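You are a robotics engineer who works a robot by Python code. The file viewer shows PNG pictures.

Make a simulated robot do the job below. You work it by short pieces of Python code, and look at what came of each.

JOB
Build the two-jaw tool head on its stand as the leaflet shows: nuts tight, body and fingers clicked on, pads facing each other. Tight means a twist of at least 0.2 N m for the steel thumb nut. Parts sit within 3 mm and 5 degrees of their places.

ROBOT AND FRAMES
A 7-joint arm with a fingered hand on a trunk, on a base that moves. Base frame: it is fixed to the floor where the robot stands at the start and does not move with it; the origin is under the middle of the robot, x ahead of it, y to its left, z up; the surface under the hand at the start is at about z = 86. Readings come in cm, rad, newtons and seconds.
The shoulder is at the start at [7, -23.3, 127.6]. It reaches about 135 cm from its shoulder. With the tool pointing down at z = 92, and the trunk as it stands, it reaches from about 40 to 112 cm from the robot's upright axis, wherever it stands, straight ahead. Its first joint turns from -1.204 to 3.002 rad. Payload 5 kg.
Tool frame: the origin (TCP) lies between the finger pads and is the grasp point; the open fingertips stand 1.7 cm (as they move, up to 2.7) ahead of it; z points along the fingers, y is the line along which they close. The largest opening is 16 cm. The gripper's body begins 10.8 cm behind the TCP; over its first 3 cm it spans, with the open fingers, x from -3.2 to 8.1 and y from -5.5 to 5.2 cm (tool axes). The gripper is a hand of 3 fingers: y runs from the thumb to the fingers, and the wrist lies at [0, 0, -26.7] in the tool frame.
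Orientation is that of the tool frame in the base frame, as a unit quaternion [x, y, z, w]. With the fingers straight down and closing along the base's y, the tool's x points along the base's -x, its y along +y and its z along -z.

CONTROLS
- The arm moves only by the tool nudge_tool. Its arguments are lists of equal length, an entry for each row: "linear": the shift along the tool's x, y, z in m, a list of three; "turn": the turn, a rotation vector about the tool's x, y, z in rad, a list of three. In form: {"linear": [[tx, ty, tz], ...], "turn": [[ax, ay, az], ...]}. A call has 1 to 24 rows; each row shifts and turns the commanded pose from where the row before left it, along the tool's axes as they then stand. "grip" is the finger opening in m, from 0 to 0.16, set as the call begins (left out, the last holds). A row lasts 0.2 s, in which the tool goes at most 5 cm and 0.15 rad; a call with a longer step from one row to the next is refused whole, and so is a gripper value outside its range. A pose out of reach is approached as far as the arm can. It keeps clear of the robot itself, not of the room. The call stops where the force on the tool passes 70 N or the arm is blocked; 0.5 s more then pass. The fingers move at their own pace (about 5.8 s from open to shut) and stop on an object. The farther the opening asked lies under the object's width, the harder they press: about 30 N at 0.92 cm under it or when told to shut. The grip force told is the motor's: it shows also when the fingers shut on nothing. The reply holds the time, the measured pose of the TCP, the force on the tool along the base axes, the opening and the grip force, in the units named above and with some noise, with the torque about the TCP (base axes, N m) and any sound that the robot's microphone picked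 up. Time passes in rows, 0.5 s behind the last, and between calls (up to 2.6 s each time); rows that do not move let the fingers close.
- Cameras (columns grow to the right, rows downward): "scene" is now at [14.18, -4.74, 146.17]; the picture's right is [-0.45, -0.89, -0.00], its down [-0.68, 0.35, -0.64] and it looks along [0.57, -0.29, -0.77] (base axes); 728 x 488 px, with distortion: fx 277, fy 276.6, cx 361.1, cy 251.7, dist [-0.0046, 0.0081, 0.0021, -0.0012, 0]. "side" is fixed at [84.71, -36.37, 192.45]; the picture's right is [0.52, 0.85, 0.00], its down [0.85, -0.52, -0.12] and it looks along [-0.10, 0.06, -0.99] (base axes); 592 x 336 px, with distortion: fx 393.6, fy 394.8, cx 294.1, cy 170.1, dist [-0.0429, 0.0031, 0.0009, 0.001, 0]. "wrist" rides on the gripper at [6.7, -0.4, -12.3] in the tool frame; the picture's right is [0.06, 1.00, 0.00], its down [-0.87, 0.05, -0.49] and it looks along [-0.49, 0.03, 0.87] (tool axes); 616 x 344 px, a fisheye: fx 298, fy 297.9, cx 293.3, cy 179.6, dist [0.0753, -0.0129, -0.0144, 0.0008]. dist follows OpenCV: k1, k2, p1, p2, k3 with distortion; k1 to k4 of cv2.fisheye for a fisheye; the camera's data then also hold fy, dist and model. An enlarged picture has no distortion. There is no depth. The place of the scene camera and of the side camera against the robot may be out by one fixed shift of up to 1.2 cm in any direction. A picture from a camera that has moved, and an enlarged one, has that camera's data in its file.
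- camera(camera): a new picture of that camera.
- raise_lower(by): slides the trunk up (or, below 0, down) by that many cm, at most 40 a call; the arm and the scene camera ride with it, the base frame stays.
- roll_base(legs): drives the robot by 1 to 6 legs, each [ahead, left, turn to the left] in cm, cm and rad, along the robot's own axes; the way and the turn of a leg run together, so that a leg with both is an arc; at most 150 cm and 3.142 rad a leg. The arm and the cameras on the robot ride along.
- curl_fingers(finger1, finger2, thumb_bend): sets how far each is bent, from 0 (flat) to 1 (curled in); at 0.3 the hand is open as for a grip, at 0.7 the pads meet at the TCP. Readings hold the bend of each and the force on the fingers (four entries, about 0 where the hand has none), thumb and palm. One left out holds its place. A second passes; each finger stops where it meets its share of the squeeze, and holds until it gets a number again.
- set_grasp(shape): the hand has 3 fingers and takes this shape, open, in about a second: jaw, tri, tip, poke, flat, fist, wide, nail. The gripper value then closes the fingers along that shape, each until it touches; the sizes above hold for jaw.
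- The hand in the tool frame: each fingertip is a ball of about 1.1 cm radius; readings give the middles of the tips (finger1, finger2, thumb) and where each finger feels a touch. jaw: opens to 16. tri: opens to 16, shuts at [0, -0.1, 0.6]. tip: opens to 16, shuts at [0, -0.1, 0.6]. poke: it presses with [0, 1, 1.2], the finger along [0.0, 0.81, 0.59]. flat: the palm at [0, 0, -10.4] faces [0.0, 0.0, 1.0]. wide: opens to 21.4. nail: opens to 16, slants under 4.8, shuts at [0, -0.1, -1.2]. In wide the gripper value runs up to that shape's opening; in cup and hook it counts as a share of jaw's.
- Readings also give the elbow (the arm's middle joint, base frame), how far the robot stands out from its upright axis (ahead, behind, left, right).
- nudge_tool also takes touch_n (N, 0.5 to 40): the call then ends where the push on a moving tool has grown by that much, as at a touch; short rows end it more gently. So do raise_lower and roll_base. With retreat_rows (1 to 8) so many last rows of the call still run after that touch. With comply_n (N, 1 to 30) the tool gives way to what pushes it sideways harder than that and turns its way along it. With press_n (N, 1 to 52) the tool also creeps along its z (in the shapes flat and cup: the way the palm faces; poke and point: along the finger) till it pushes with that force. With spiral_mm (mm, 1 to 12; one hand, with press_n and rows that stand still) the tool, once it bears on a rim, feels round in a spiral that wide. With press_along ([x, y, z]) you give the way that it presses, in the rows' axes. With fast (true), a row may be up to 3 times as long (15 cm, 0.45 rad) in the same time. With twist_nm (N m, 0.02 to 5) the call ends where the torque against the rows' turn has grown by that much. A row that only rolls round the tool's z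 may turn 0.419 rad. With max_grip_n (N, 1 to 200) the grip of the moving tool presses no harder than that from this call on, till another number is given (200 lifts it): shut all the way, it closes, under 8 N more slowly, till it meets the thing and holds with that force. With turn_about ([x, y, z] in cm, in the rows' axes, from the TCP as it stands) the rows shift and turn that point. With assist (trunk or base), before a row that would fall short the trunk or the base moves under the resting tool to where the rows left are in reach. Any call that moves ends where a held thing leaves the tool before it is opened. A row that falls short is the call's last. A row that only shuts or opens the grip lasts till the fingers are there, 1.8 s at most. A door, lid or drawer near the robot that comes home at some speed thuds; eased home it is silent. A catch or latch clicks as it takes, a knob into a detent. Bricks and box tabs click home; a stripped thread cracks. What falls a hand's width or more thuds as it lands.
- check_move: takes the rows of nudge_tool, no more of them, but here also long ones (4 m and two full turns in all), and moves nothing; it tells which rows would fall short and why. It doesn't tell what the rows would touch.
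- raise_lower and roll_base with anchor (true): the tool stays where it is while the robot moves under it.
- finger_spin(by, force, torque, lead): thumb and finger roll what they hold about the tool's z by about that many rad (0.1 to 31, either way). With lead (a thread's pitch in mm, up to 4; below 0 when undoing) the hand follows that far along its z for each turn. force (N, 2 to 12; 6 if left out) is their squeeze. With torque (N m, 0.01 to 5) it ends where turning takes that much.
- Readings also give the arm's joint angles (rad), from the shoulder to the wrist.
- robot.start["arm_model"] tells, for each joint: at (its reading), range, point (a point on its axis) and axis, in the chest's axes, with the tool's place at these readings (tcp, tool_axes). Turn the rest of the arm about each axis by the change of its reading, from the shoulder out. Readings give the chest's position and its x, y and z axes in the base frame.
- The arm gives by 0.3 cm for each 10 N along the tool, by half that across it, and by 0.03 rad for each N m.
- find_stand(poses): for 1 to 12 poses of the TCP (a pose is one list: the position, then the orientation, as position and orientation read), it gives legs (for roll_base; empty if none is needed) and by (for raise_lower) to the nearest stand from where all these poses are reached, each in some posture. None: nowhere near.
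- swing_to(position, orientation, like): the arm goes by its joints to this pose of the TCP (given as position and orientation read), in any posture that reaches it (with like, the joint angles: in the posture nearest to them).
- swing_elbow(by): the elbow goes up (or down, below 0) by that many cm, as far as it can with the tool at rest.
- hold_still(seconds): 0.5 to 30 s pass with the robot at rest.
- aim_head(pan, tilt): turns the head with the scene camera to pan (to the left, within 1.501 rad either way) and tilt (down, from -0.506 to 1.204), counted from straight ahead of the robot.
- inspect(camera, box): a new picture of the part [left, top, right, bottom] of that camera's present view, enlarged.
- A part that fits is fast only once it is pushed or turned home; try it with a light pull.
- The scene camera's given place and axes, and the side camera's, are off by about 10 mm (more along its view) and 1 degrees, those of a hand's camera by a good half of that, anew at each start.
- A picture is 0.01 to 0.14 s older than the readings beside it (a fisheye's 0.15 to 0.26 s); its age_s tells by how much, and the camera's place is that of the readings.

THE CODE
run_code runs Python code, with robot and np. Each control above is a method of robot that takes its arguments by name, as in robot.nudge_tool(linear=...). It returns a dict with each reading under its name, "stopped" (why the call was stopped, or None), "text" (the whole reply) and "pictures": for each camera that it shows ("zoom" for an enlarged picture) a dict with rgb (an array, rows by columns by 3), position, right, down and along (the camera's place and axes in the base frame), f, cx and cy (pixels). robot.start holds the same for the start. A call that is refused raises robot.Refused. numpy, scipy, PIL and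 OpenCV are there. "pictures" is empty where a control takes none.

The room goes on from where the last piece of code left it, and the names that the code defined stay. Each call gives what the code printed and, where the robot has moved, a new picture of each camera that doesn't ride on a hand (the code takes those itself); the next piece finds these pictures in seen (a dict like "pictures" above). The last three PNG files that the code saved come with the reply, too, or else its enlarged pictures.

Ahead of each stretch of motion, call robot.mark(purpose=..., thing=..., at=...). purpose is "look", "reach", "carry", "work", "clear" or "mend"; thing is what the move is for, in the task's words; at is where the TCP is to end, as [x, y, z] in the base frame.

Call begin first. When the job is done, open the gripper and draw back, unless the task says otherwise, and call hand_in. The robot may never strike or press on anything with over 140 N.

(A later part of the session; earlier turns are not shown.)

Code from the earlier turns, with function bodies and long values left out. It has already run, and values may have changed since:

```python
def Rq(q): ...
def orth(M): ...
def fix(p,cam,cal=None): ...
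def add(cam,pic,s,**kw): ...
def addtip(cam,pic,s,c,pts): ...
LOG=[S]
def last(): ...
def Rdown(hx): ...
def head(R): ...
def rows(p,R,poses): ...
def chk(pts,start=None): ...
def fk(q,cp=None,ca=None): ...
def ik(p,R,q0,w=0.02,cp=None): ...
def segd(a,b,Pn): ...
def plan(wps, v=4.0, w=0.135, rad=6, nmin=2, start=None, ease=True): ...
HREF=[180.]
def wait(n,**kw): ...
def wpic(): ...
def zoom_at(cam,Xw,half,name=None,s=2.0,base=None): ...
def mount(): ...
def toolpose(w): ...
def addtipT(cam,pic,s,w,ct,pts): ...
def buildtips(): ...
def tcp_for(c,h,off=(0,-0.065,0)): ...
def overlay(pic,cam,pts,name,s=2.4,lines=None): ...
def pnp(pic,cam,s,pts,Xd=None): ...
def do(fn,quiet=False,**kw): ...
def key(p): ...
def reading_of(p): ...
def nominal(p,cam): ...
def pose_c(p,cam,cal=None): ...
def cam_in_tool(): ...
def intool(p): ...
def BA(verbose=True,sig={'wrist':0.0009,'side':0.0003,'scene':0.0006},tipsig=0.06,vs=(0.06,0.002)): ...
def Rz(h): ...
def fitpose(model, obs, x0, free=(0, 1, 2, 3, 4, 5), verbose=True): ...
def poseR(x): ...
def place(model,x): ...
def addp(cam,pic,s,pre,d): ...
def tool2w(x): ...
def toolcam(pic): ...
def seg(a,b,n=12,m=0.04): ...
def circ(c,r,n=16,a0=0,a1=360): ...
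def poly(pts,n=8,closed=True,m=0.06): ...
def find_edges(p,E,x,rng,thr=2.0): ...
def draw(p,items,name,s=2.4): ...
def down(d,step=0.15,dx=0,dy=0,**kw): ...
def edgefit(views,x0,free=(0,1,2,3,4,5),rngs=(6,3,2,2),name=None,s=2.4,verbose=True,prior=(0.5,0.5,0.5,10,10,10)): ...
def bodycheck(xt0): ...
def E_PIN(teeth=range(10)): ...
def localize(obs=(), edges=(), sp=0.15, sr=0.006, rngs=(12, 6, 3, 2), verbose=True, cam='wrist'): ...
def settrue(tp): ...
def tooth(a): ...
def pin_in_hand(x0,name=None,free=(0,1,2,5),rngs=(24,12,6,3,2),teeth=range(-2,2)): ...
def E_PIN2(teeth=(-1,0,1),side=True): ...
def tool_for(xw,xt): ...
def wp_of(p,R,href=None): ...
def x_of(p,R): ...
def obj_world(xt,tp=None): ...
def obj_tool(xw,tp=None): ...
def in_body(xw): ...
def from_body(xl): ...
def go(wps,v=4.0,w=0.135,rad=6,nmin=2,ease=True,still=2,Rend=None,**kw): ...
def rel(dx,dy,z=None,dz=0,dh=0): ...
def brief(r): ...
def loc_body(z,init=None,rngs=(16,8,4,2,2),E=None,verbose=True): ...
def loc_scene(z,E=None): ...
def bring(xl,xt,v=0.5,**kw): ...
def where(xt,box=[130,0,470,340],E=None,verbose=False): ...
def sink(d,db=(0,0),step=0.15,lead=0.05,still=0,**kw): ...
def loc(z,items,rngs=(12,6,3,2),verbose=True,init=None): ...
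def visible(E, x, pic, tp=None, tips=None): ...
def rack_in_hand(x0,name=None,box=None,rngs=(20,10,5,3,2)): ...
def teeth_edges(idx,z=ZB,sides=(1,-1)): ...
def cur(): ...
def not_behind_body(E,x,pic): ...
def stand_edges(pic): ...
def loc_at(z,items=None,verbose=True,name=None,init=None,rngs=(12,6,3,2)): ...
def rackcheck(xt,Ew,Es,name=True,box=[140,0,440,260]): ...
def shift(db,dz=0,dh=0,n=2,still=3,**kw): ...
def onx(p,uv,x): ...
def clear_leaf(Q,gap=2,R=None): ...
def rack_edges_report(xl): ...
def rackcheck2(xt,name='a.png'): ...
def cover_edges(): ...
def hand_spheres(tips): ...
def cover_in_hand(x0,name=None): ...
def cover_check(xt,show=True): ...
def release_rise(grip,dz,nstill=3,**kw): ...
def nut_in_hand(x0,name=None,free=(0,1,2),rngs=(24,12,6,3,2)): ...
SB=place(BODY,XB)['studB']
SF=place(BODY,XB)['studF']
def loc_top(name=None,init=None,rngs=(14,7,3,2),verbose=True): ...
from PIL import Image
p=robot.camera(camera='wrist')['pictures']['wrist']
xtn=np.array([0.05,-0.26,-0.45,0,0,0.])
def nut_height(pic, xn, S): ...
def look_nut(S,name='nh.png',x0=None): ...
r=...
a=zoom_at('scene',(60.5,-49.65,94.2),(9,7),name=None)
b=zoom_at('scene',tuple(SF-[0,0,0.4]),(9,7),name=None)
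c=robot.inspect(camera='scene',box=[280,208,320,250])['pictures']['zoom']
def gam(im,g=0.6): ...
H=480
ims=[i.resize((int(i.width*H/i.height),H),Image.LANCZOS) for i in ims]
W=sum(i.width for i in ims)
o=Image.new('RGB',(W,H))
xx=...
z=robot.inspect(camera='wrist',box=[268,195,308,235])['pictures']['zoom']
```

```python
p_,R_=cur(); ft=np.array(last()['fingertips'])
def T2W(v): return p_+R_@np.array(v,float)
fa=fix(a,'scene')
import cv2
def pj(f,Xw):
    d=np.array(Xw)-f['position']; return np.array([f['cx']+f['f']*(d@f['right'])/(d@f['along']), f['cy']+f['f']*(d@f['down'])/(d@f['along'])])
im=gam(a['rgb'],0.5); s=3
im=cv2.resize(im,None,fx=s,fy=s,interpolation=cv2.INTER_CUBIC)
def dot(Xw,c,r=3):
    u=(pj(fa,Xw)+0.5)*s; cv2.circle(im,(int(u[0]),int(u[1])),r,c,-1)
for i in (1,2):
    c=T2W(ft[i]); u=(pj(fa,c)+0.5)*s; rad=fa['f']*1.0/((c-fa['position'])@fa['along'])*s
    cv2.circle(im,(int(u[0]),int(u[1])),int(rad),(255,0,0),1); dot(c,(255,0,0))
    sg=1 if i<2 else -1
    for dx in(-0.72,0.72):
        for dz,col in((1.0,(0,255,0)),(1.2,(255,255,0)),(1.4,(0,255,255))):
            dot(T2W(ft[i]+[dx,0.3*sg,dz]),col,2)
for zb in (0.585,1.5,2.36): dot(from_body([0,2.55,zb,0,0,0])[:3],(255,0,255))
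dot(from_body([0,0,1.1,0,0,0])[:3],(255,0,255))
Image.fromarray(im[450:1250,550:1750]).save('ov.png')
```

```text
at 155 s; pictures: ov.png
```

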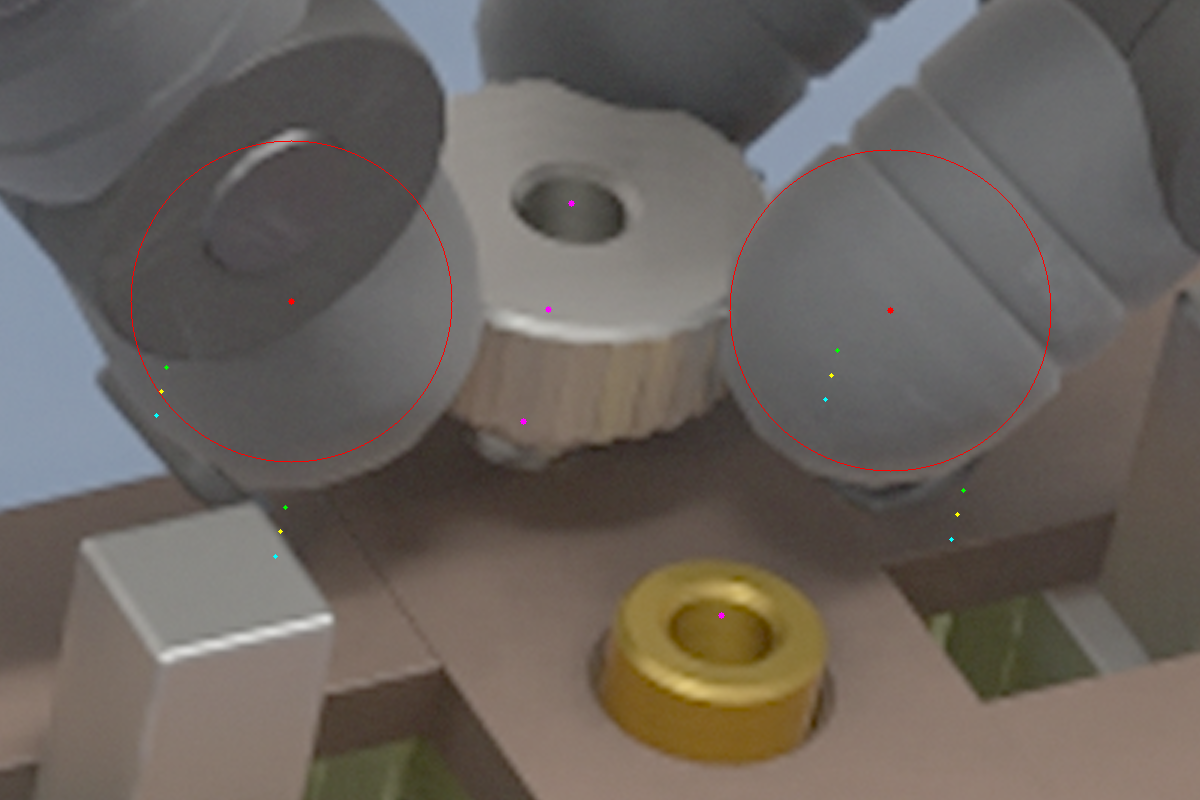

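```python
Q=np.array([[60.4,-49.5,95.7,h] for h in np.arange(395,55,-10.)])
print(clear_leaf(Q,2.5))
Q=np.array([[55.4,-48.8,95.7,h] for h in np.arange(395,55,-10.)])
print(clear_leaf(Q,2.5))
import dis
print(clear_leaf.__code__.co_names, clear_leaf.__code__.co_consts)
```

```text
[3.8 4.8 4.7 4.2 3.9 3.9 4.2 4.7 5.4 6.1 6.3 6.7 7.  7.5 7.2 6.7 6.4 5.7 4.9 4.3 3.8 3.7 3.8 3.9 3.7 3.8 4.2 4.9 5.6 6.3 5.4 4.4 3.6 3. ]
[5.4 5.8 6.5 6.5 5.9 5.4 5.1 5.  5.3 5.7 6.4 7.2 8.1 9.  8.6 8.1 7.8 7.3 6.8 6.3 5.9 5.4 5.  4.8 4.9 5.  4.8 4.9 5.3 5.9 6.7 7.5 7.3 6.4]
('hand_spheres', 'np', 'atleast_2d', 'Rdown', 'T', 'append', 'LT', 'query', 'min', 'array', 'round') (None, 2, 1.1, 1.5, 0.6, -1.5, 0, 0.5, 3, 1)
at 155 s; pictures: none, as the robot has not moved
```

```python
robot.mark(purpose='work',thing='thumb nut',at=[60.2,-49.4,96.05])
r=do('nudge_tool',linear=[[0,0,0]]*2+[[0,0,-0.25]]*2+[[0,0,0]]*2,turn=[[0,0,0]]*6,grip=0.022)
pn,xn,q=look_nut(SB,x0=[0,-0.22,-1.0,0,0,0])
zz=zoom_at('scene',(60,-49.3,95),(24,18),name='sc.png',s=1.0)
```

```text
Traceback (most recent call last):
  File "code98", line 3, in <module>
    r=do('nudge_tool',linear=[[0,0,0]]*2+[[0,0,-0.25]]*2+[[0,0,0]]*2,turn=[[0,0,0]]*6,grip=0.022)
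  File "code21", line 4, in do
    r=getattr(robot,fn)(**kw); LOG.append(r)
Refused: row 3 steps farther than a row can; nothing moved
at 155 s; pictures: scene, side
```

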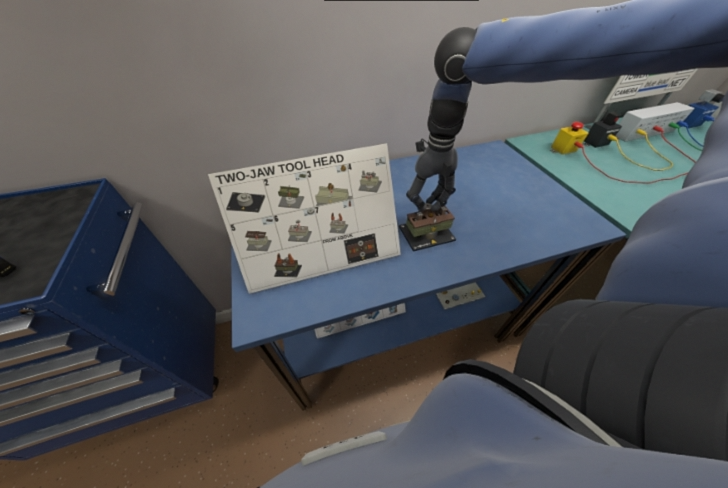

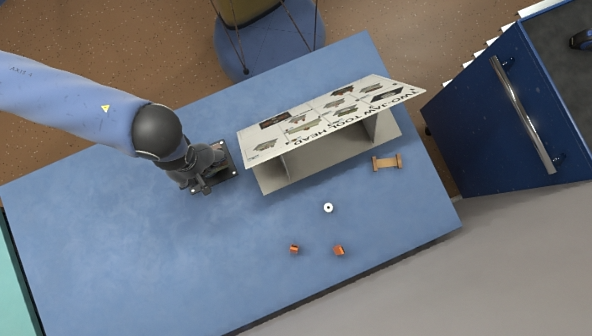

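```python
def nd(rws,**kw):
    # rows: (dx,dy,dz in cm along tool axes, roll in rad)
    rws=np.array(rws,float); assert np.abs(rws[:,:3]).max()<=3
    r=do('nudge_tool',linear=(rws[:,:3]/100).tolist(),turn=[[0,0,float(a)] for a in rws[:,3]],**kw)
    from scipy.spatial.transform import Rotation as _R
    Rm=_R.from_quat(r['orientation']).as_matrix(); h=np.degrees(np.arctan2(Rm[1,0],Rm[0,0]))
    hj=385-np.degrees(r['joint angles'][6]+r['joint angles'][4]+2.759+1.372)
    HREF[0]=h+360*round((hj-h)/360)
    return r
Z=[0,0,0,0]
r=nd([Z]*2+[[0,0,-0.25,0]]*2+[Z]*2,grip=0.022)
print(HREF)
pn,xn,q=look_nut(SB,x0=[0,-0.22,-1.0,0,0,0])
zz=zoom_at('scene',(60,-49.3,95),(24,18),name='sc.png',s=1.0)
```

```text
t 157.1 pos [60.28, -49.28, 95.81] head 357.7 tilt [ 0.1 -0. ] F [-0.12, -0.01, -0.2] T [0.02, 0.0, -0.02] gap 2.15 gf 0.0 
   ff [0.1, 0.1, 0.3] tips [[1.48, 2.03, 0.56], [-1.53, 1.89, 0.47], [-0.01, -2.19, 0.4]]
[np.float64(357.7084720336487)]
pose [-0.086 -0.195 -0.888  0.     0.     0.   ] sd [0.006 0.001 0.012] inl 49 / 53
TCP body [-0.159  2.499  2.99 ] nut top [0.019 2.554 2.339] 0.9823158075662709
at 157 s; pictures: scene, side, nh.png, sc.png
```

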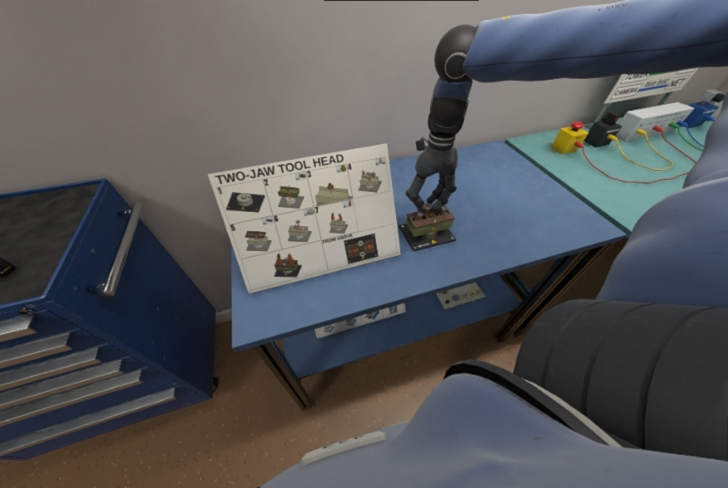

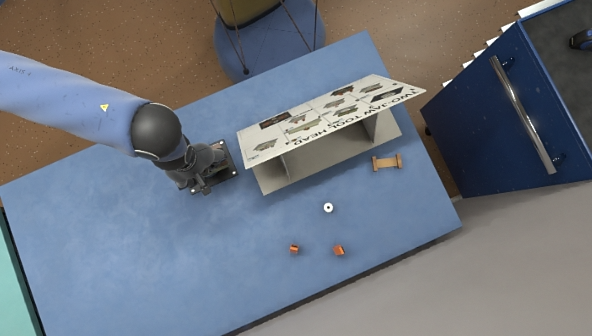

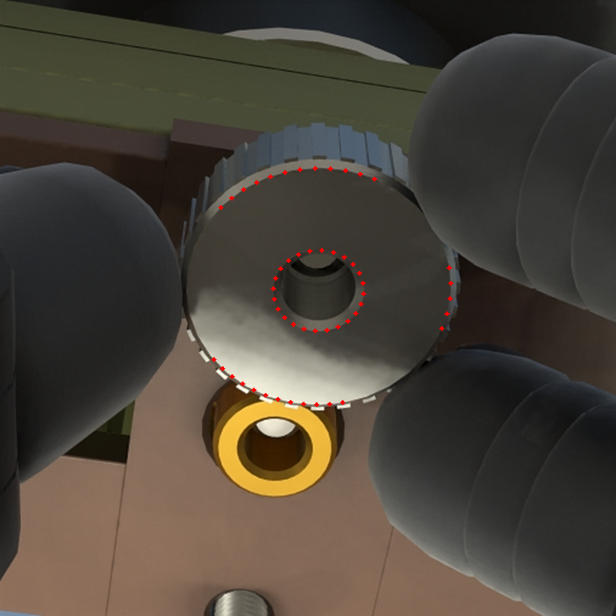

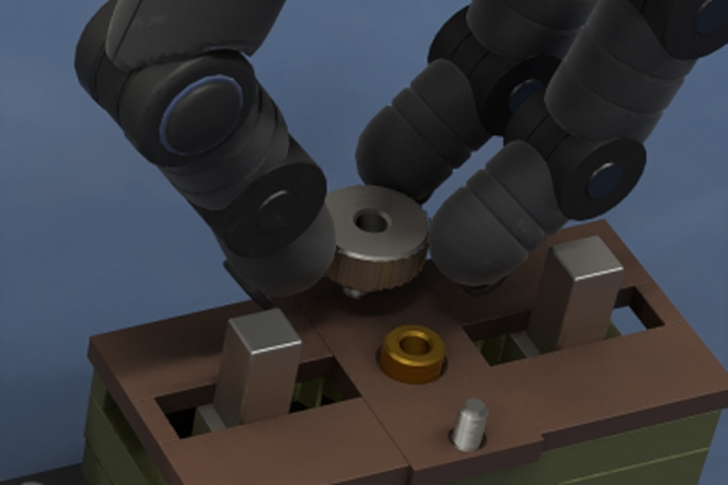

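```python
try:
    r=nd([[0,0,-0.15,0],Z,[0,0,0,0.15]]+[[0,0,0,0.3]]*16+[[0,0,0,0.15]]+[Z]*2,grip=0.0135,turn_about=[0.04,0.2,0],twist_nm=0.12)
    print(r['text'])
    pn,xn,q=look_nut(SB,x0=[0,-0.22,-1.0,0,0,0])
    zz=zoom_at('scene',(60,-49.3,95),(24,18),name='sc.png',s=1.0)
except robot.Refused as e: print('refused',e)
```

```text
t 160.5 pos [60.43, -49.65, 96.36] head 176.2 tilt [0.2 0.3] F [0.3, 0.1, 0.0] T [-0.02, 0.0, 0.01] gap 1.45 gf 0.1 STOP stopped in row 14: the held thing left the tool; the commanded pose is now the measured one
   ff [0.1, 0.0, 0.0] tips [[1.49, 1.75, 0.59], [-1.52, 1.73, 0.64], [0.0, -2.38, 0.76]]
time: 160.5
position: [60.43, -49.65, 96.36]
orientation: [0.033, 0.999, 0.003, 0.002]
wrist_force: [0.3, 0.1, 0.0]
torque: [-0.02, 0.0, 0.01]
finger_gap: 1.45
gripper_force: 0.1
shape: tip
bend: [0.67, 0.67, 0.66]
finger forces: [0.1, 0.0, 0.0, 0.1, 0.0, 0.1]
fingertips: [[1.49, 1.75, 0.59], [-1.52, 1.73, 0.64], [0.0, -2.38, 0.76]]
joint angles: [2.157, 1.227, -2.176, 2.073, -1.435, 0.136, 0.862]
elbow: [26.67, -75.2, 138.06]
joints allow a turn about the tool's z of: [2.094, -3.84]
trunk travel left (down, up): [-66.7, 27.3]
robot x, y, heading: [-0.19, 0.04, 0.0]
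stands out: [66.6, 28.0, 28.0, 85.4]
chest position: [0.42, -0.71, 127.57]
chest axes: [[1.0, -0.0002, -0.0032], [0.0002, 1.0, 0.0058], [0.0032, -0.0058, 1.0]]
head pan, tilt: [-0.469, 0.867]
stopped in row 14: the held thing left the tool; the commanded pose is now the measured one
pose [-0.406 -0.158 -2.108  0.     0.     0.   ] sd [0.013 0.003 0.027] inl 14 / 53
TCP body [0.017 2.806 3.401] nut top [-0.065  2.538  2.663] 0.9062112115426278
at 161 s; pictures: scene, side, nh.png, sc.png
```

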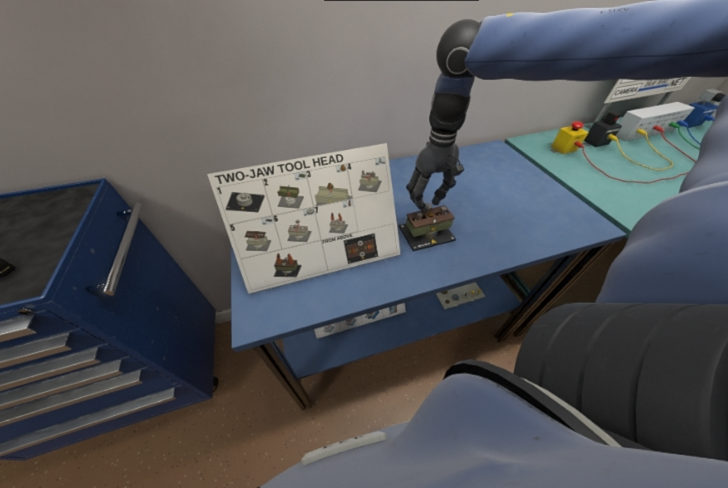

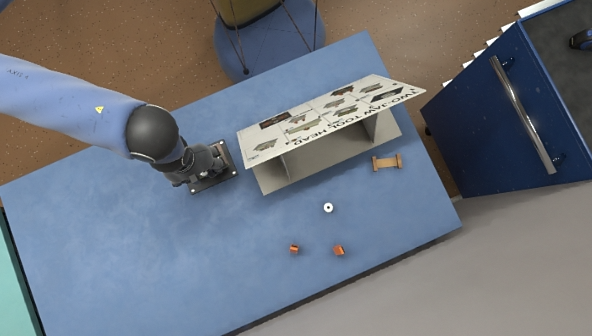

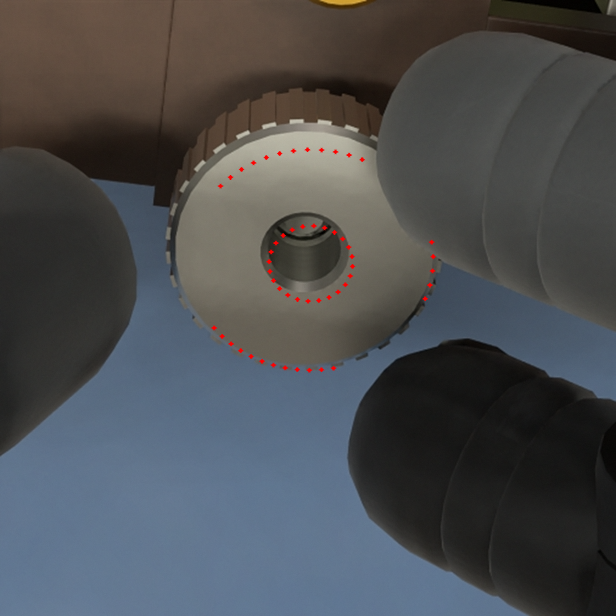

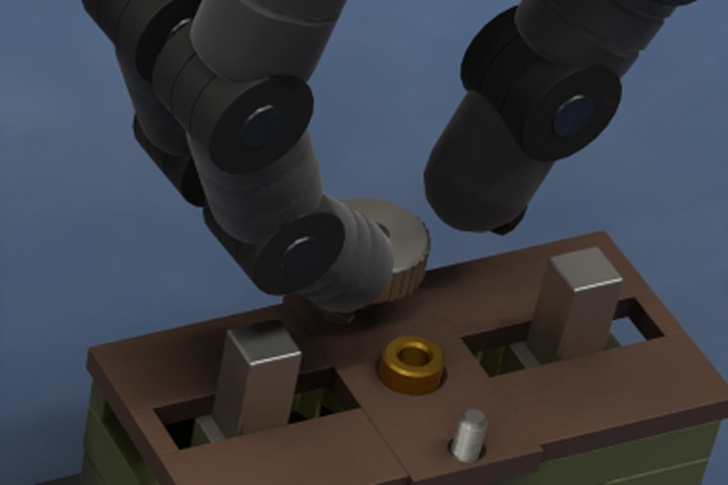

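```python
r=robot.camera(camera='wrist')
print(r['text'])
pn,xn,q=look_nut(SB,x0=[-0.05,-0.1,-1.3,0,0,0])
zz=zoom_at('scene',(60,-49.3,97),(30,24),name='sc.png',s=1.0)
for L in LOG[-14:]:
    print(L.get('time'),L.get('finger_gap'),L.get('gripper_force'),L.get('bend'),L.get('fingertips'),L.get('finger forces'))
```

```text
taken
pose [ 0.048 -0.061 -1.406  0.     0.     0.   ] sd [0.006 0.001 0.013] inl 51 / 53
TCP body [0.016 2.807 3.4  ] nut top [-0.014  2.548  2.425] 0.9690669781604041
125.9 11.67 9.4 [0.41, 0.41, 0.41] [[1.55, 6.9, 0.58], [-1.51, 6.95, 0.69], [-0.02, -7.32, 0.47]] [5.2, 5.3, 0.1, 0.0, 10.6, 0.0]
128.1 11.67 10.0 [0.41, 0.41, 0.41] [[1.55, 6.9, 0.58], [-1.51, 6.95, 0.69], [-0.02, -7.32, 0.47]] [5.2, 5.3, 0.0, 0.0, 10.8, 0.0]
131.7 11.67 10.1 [0.41, 0.41, 0.41] [[1.55, 6.9, 0.58], [-1.51, 6.95, 0.69], [-0.02, -7.32, 0.47]] [5.4, 5.4, 0.0, 0.0, 10.9, 0.0]
134.8 12.94 0.0 [0.37, 0.37, 0.38] [[1.43, 7.6, 0.59], [-1.46, 7.56, 0.54], [0.01, -7.89, 0.34]] [0.0, 0.0, 0.1, 0.1, 0.0, 0.0]
139.5 3.19 0.1 [0.62, 0.62, 0.62] [[1.52, 2.62, 0.53], [-1.42, 2.52, 0.61], [0.1, -2.75, 0.53]] [0.0, 0.1, 0.1, 0.0, 0.1, 0.1]
140.8 3.2 0.2 [0.62, 0.62, 0.62] [[1.52, 2.62, 0.53], [-1.42, 2.52, 0.61], [0.1, -2.75, 0.53]] [0.0, 0.1, 0.0, 0.1, 0.0, 0.0]
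142.8 3.2 0.1 [0.62, 0.62, 0.62] [[1.52, 2.62, 0.53], [-1.42, 2.52, 0.61], [0.1, -2.75, 0.53]] [0.1, 0.2, 0.0, 0.1, 0.0, 0.0]
144.7 1.7 14.7 [0.67, 0.67, 0.66] [[1.54, 1.82, 0.58], [-1.46, 1.63, 0.54], [0.02, -1.84, 0.39]] [5.6, 5.4, 0.0, 0.0, 11.0, 0.0]
146.2 1.64 12.0 [0.67, 0.67, 0.66] [[1.54, 1.82, 0.58], [-1.55, 1.62, 0.53], [0.02, -1.84, 0.39]] [5.4, 5.4, 0.0, 0.1, 10.6, 0.0]
149.9 1.64 11.7 [0.67, 0.67, 0.66] [[1.54, 1.82, 0.58], [-1.55, 1.62, 0.53], [0.02, -1.84, 0.39]] [5.4, 5.4, 0.0, 0.0, 10.4, 0.0]
153.2 1.63 12.5 [0.67, 0.67, 0.66] [[1.45, 1.76, 0.67], [-1.55, 1.62, 0.53], [-0.01, -1.88, 0.36]] [5.0, 4.9, 0.0, 0.0, 10.5, 0.0]
155.2 1.71 14.6 [0.67, 0.68, 0.66] [[1.46, 1.65, 0.54], [-1.46, 1.55, 0.47], [-0.01, -1.88, 0.36]] [6.7, 6.7, 0.0, 0.0, 13.8, 0.0]
157.1 2.15 0.0 [0.66, 0.66, 0.65] [[1.48, 2.03, 0.56], [-1.53, 1.89, 0.47], [-0.01, -2.19, 0.4]] [0.1, 0.1, 0.0, 0.0, 0.3, 0.0]
160.5 1.45 0.1 [0.67, 0.67, 0.66] [[1.49, 1.75, 0.59], [-1.52, 1.73, 0.64], [0.0, -2.38, 0.76]] [0.1, 0.0, 0.0, 0.1, 0.0, 0.1]
at 161 s; pictures: nh.png, sc.png
```

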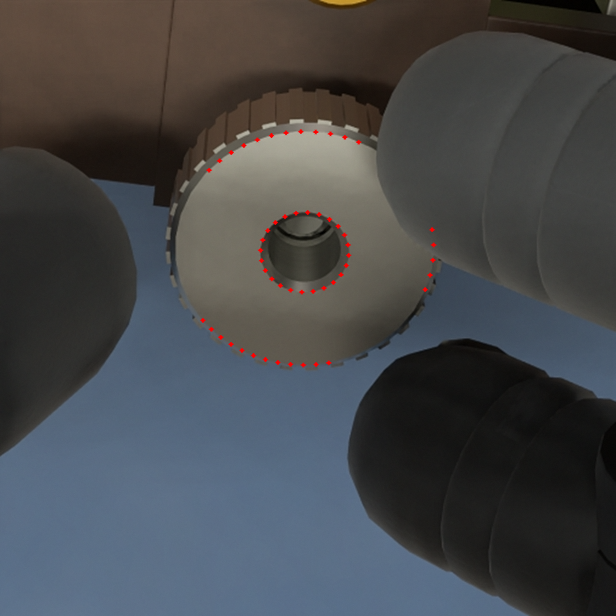

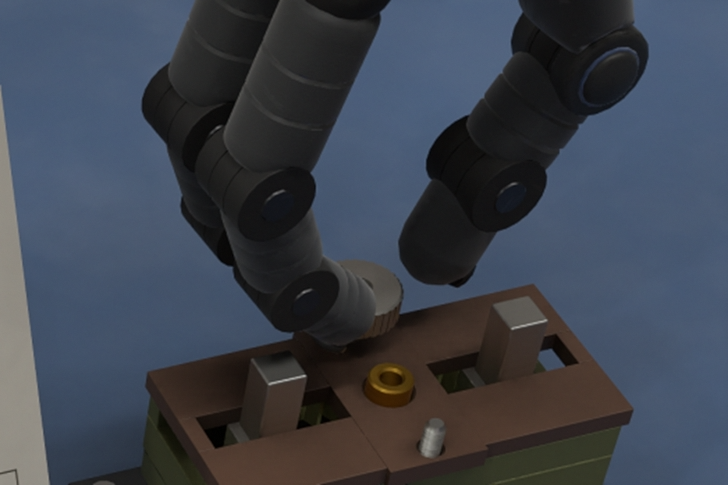

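```python
zb=robot.inspect(camera='wrist',box=[276,138,316,178])['pictures']['zoom']
Image.fromarray(gam(zb['rgb'],0.7)).save('zb.png')
a=zoom_at('scene',(60.5,-49.65,94.2),(9,7),name=None); fa=fix(a,'scene')
im=cv2.resize(gam(a['rgb'],0.5),None,fx=s,fy=s,interpolation=cv2.INTER_CUBIC)
for t in np.arange(0,360,10): dot(from_body([1.31*np.cos(np.radians(t)),2.55+1.31*np.sin(np.radians(t)),2.30,0,0,0])[:3],(255,0,255),2)
dot(from_body([0,0,1.1,0,0,0])[:3],(255,0,255))
Image.fromarray(im[450:1250,850:1550]).save('ov.png')
```

```text
at 161 s; pictures: zb.png, ov.png
```

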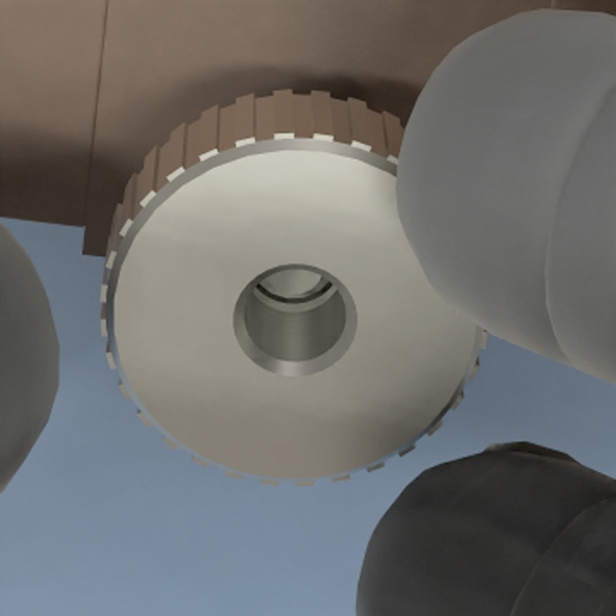

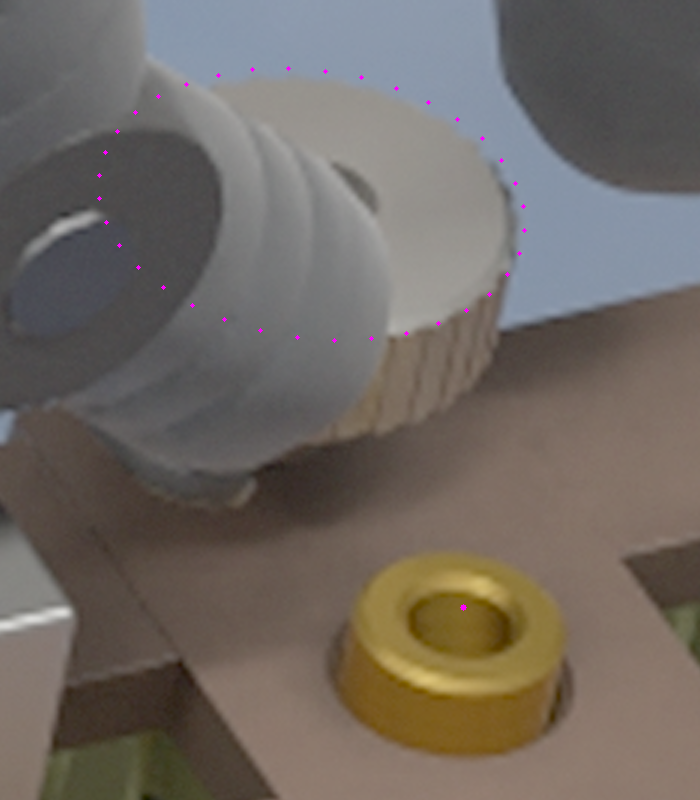

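```python
p2=robot.camera(camera='wrist')['pictures']['wrist']
Image.fromarray(np.vstack([p['rgb'],p2['rgb']])).resize((924,1032),Image.LANCZOS).save('w.png')
```

```text
at 161 s; pictures: w.png
```

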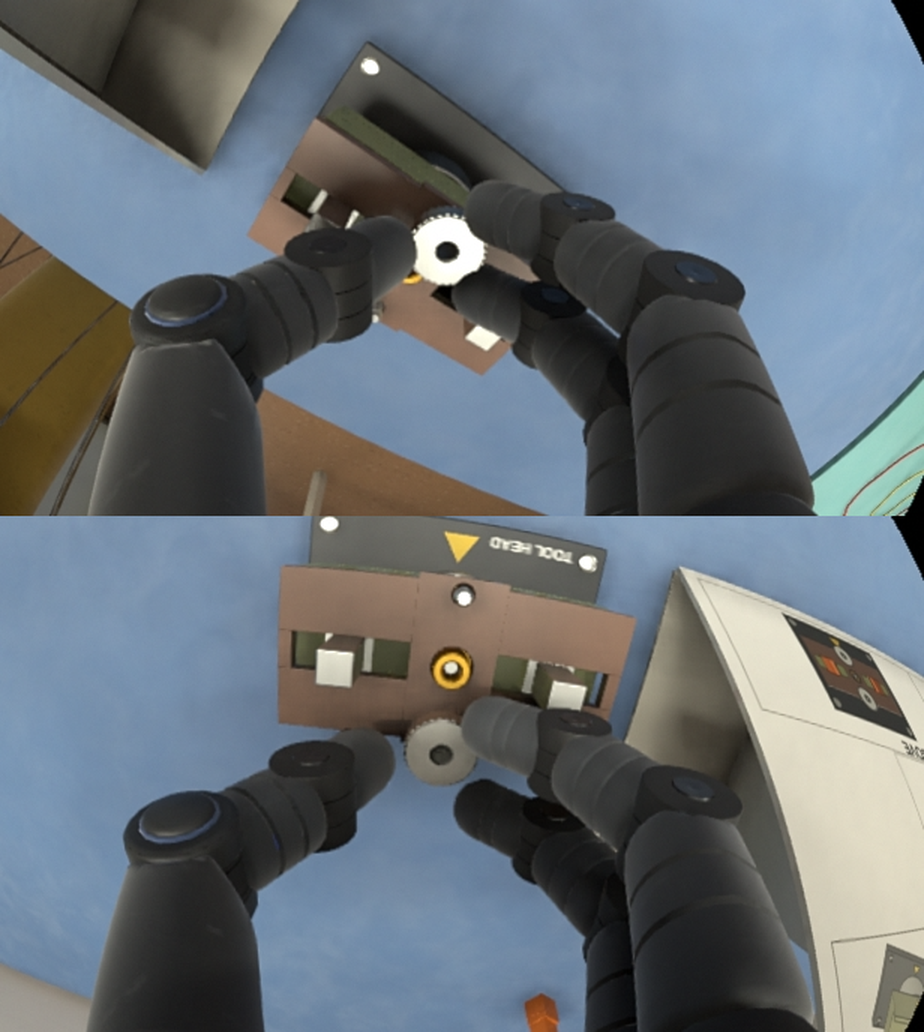

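```python
r=nd([[0.17,-0.245,0.05,0],Z,Z]+[[0,0,0,0.15]]+[[0,0,0,0.28]]*6+[[0,0,0,0.15]]+[Z]*2,grip=0.010,turn_about=[0,0.33,0],twist_nm=0.15,press_n=4)
print(HREF,r["joints allow a turn about the tool's z of"])
pn,xn,q=look_nut(SB,x0=[-0.05,-0.25,-1.2,0,0,0])
def bore(xn,name='zb.png'):
    pw=obj_world(xn)[:3]
    w=robot.camera(camera='wrist')['pictures']['wrist']
    zb=robot.inspect(camera='wrist',box=[276,140,316,180])['pictures']['zoom']
    Image.fromarray(gam(zb['rgb'],0.7)).save(name); return zb
zb=bore(xn)
```

```text
t 163.8 pos [60.03, -49.34, 96.32] head 63.1 tilt [ 0.5 -0.1] F [-0.92, -2.01, 4.2] T [0.0, -0.03, -0.03] gap 1.15 gf 4.6 
   ff [1.6, 3.3, 2.4] tips [[1.46, 1.4, 0.65], [-1.42, 1.51, 0.63], [-0.08, -1.49, 0.31]]
    {'touch': [[1.02, 0.94, 1.22], [-1.0, 1.09, 1.25], [-0.04, -0.91, 1.16]]}
[np.float64(63.08781391243315)] [0.175, -5.76]
pose [-0.188 -0.238 -1.441  0.     0.     0.   ] sd [0.01  0.002 0.02 ] inl 45 / 53
TCP body [-0.117  2.393  3.408] nut top [0.009 2.592 2.234] 0.9808850082041628
at 164 s; pictures: scene, side, nh.png, zb.png
```

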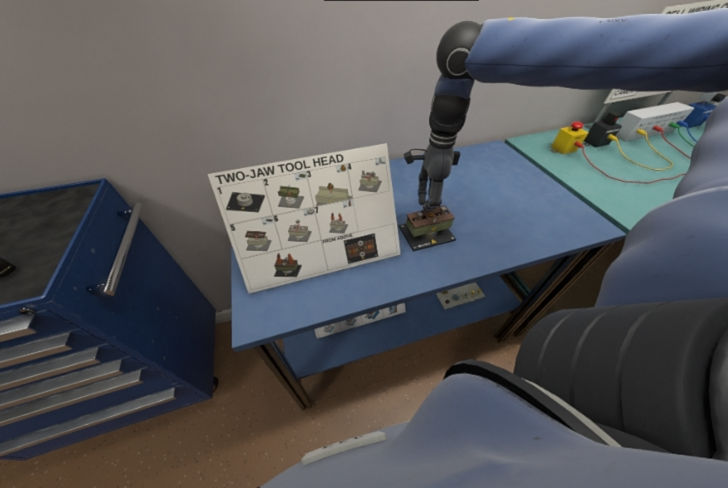

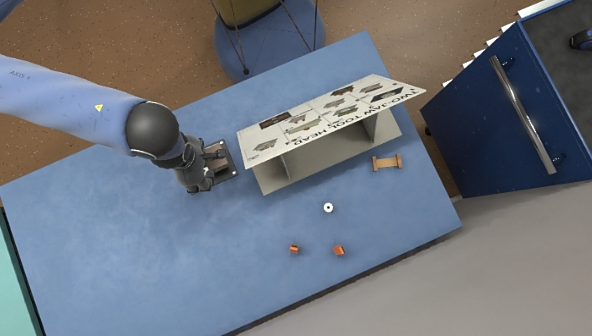

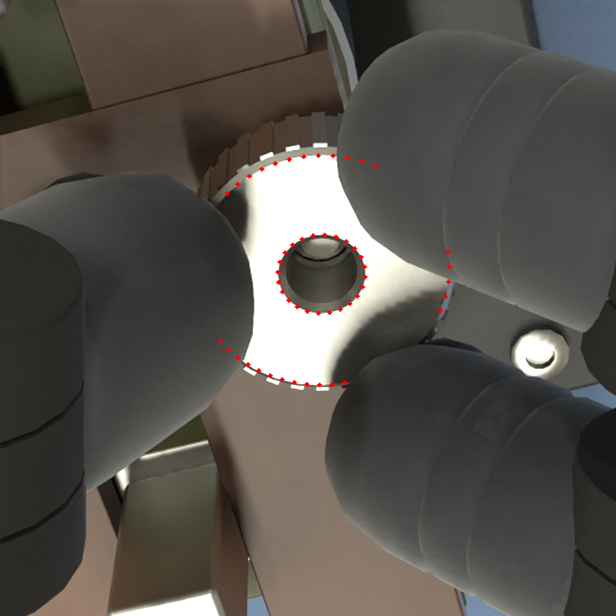

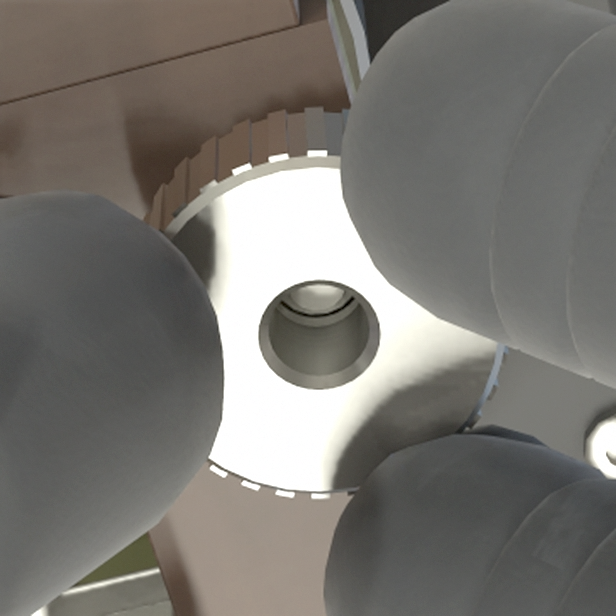

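```python
TA=[0,0.33,0]
def roll_rows(tot,vmax=0.415):
    sg=np.sign(tot); tot=abs(tot); n=int(np.ceil(tot/vmax+0.9))
    w=np.ones(n); w[0]=w[-1]=0.55
    w=w/w.sum()*tot
    return [[0,0,0,sg*a] for a in w]
def back_stroke(up=0.5,to=392,fix_=(0,0),**kw):
    tot=-np.radians(to-HREF[0])
    return nd([[0,0,-up,0]]+roll_rows(tot)+[[fix_[0],fix_[1],up-0.05,0]],turn_about=TA,**kw)
def fwd_stroke(to=62,press=4,tw=0.15,**kw):
    tot=np.radians(HREF[0]-to)
    return nd(roll_rows(tot),turn_about=TA,press_n=press,twist_nm=tw,**kw)
robot.mark(purpose='work',thing='thumb nut',at=[60.05,-49.35,96.2])
r=back_stroke()
if r['stopped'] is None or 'left the tool' not in r['stopped']:
    r=fwd_stroke()
pn,xn,q=look_nut(SB,x0=[-0.15,-0.25,-1.4,0,0,0],name=None)
zb=bore(xn)
```

```text
t 165.0 pos [60.08, -49.59, 96.64] head 107.2 tilt [0.3 0.2] F [-1.3, -0.7, -0.9] T [0.01, -0.01, 0.01] gap 1.02 gf 0.1 STOP stopped in row 4: the held thing left the tool; the commanded pose is now the measured one
   ff [0.0, 0.0, 0.0] tips [[1.44, 1.46, 0.6], [-1.42, 1.51, 0.63], [0.03, -1.59, 0.54]]
pose [ 0.112 -0.239 -1.103  0.     0.     0.   ] sd [0.009 0.003 0.018] inl 28 / 53
TCP body [0.031 2.332 3.723] nut top [-0.022  2.59   2.275] 1.0254165184875255
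at 165 s; pictures: scene, side, zb.png
```

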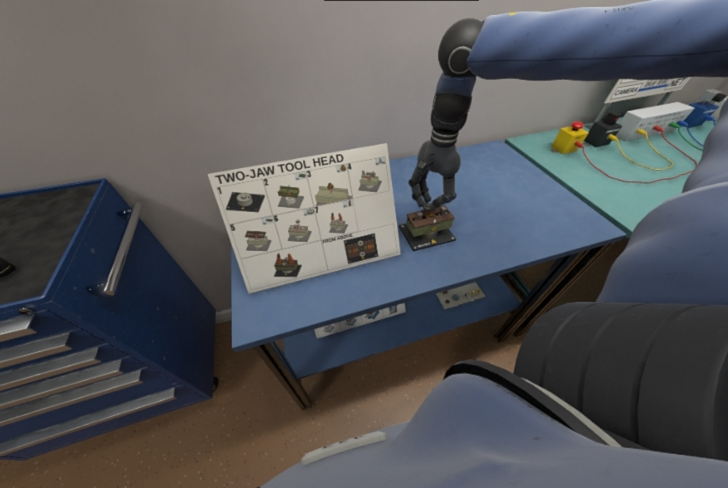

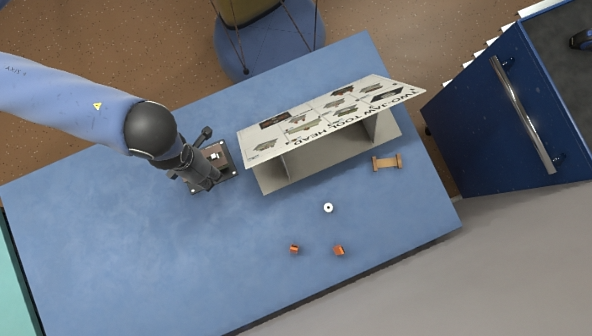

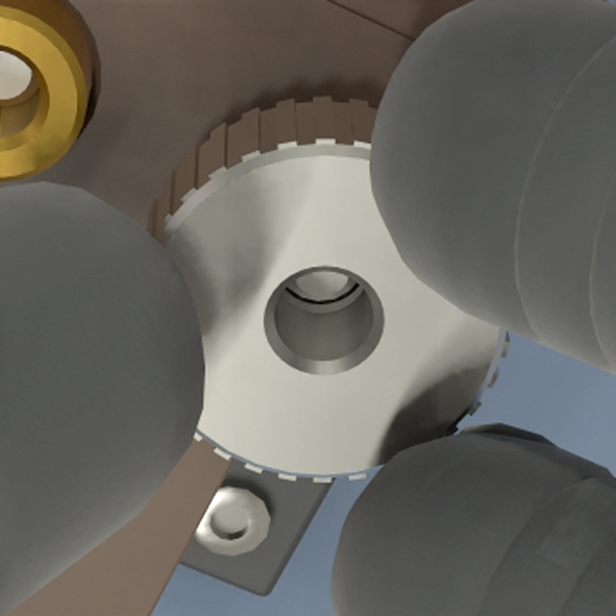

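```python
def back_stroke(up=0.25,to=392,fix_=(0,0),dn=None,grip=0.018,**kw):
    tot=-np.radians(to-HREF[0]); dn=up-0.1 if dn is None else dn
    return nd([[fix_[0],fix_[1],-up,0]]+roll_rows(tot),turn_about=TA,grip=grip,**kw)
def fwd_stroke(to=62,press=4,tw=0.15,dn=0.2,grip=0.010,**kw):
    tot=np.radians(HREF[0]-to)
    return nd([[0,0,dn,0]]+roll_rows(tot),turn_about=TA,press_n=press,twist_nm=tw,grip=grip,**kw)
r=back_stroke(up=0.0,fix_=(-0.08,-0.05))
if r['stopped'] is None:
    r=fwd_stroke(dn=0.4)
pn,xn,q=look_nut(SB,x0=[-0.1,-0.25,-1.4,0,0,0],name=None)
zb=bore(xn)
```

```text
t 168.8 pos [59.93, -49.24, 96.69] head 32.0 tilt [0.1 0.5] F [-0.6, 0.1, -0.1] T [-0.08, -0.01, 0.04] gap 1.86 gf 0.0 
   ff [0.1, 0.0, 0.1] tips [[1.56, 1.85, 0.77], [-1.48, 1.9, 0.63], [0.02, -2.1, 0.41]]
t 174.2 pos [60.12, -49.36, 96.3] head 61.8 tilt [0.3 0.4] F [1.1, -0.8, 5.3] T [-0.02, -0.03, 0.0] gap 0.94 gf 2.0 
   ff [3.4, 1.5, 2.1] tips [[1.54, 1.44, 0.57], [-1.54, 1.57, 0.63], [0.06, -1.66, 0.35]]
    {'touch': [[0.9, 1.03, 1.44], [-0.93, 1.22, 1.25], [-0.07, -0.93, 1.23]]}
pose [-0.142 -0.247 -1.426  0.     0.     0.   ] sd [0.009 0.002 0.018] inl 47 / 53
TCP body [-0.728  2.333  3.248] nut top [-0.036  2.4    0.649] 1.0828327158627107
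at 174 s; pictures: scene, side, zb.png
```

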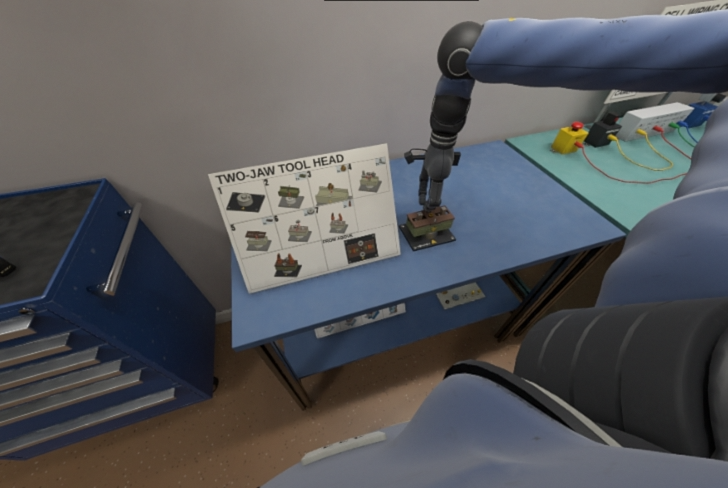

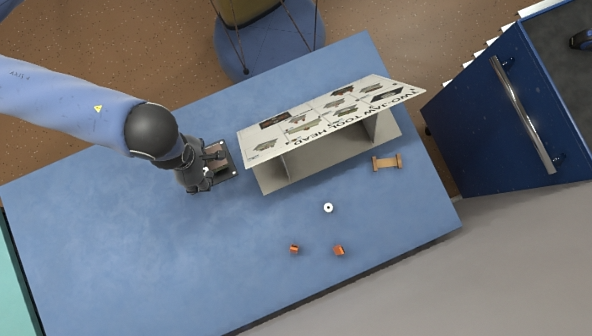

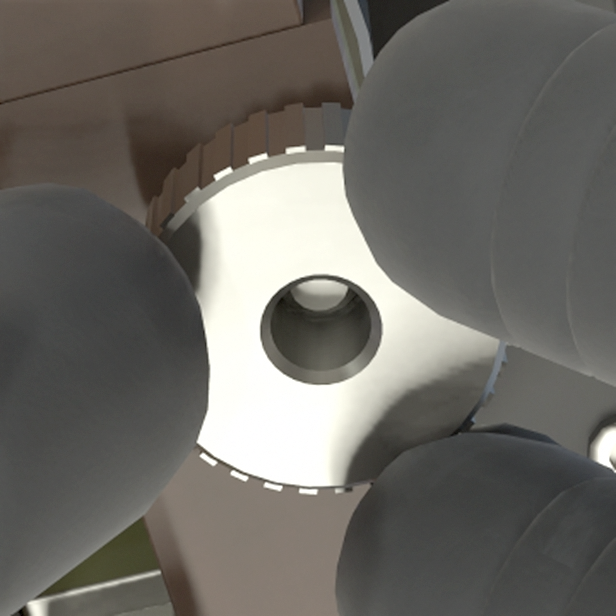

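```python
for k in range(4):
    r=back_stroke(up=0.25,grip=0.017)
    if r['stopped']: break
    r=fwd_stroke(dn=0.3,grip=0.008)
    if r['stopped']: break
zb=bore(xn)
zz=zoom_at('scene',(60,-49.3,95),(24,18),name='sc.png',s=1.0)
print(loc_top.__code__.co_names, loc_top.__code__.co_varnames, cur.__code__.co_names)
```

```text
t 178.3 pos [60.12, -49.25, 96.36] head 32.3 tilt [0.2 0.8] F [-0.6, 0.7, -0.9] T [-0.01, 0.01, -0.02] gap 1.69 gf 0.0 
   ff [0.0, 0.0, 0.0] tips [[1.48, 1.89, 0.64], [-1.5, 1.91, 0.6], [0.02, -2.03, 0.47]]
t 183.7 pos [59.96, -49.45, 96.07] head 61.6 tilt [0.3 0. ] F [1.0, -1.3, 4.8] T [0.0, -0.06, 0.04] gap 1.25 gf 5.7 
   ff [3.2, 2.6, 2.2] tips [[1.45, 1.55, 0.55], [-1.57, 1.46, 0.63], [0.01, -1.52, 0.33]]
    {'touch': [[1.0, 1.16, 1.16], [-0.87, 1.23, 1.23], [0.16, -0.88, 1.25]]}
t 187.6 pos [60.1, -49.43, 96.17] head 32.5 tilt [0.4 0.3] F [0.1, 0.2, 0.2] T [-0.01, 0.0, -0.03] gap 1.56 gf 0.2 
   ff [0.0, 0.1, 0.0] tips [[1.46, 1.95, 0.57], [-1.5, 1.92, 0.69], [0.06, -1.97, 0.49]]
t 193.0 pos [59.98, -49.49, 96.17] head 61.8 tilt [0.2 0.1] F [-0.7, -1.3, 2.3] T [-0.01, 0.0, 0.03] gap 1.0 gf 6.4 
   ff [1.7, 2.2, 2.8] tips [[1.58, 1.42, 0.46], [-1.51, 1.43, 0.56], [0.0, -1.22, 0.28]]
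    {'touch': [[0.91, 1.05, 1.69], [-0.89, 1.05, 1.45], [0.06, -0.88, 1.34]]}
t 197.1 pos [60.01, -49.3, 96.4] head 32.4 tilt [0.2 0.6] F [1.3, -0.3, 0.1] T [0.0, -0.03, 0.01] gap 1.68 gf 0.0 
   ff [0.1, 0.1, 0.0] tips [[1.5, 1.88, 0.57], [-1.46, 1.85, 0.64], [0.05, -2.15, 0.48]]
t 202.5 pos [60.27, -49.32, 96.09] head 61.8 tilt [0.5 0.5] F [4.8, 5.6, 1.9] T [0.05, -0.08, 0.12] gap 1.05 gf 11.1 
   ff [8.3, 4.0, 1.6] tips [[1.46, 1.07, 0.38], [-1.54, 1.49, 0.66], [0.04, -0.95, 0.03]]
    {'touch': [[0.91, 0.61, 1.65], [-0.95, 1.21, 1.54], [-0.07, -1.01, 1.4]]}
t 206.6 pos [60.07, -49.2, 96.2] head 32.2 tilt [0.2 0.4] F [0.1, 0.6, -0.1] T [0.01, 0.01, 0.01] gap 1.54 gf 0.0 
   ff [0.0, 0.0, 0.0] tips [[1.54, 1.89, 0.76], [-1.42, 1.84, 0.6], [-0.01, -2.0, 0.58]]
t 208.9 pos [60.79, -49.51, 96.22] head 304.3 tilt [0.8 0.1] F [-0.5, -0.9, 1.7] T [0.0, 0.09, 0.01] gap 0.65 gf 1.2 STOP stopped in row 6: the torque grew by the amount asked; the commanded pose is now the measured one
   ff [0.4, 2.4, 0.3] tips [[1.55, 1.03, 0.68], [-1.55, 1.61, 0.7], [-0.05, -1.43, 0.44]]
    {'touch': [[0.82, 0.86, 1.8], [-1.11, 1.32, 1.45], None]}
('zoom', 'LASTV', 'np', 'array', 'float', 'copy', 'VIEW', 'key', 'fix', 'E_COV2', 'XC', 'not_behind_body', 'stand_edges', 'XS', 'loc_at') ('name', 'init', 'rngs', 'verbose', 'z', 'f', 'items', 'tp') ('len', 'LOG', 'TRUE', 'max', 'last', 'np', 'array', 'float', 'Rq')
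at 209 s; pictures: scene, side, zb.png, sc.png
```

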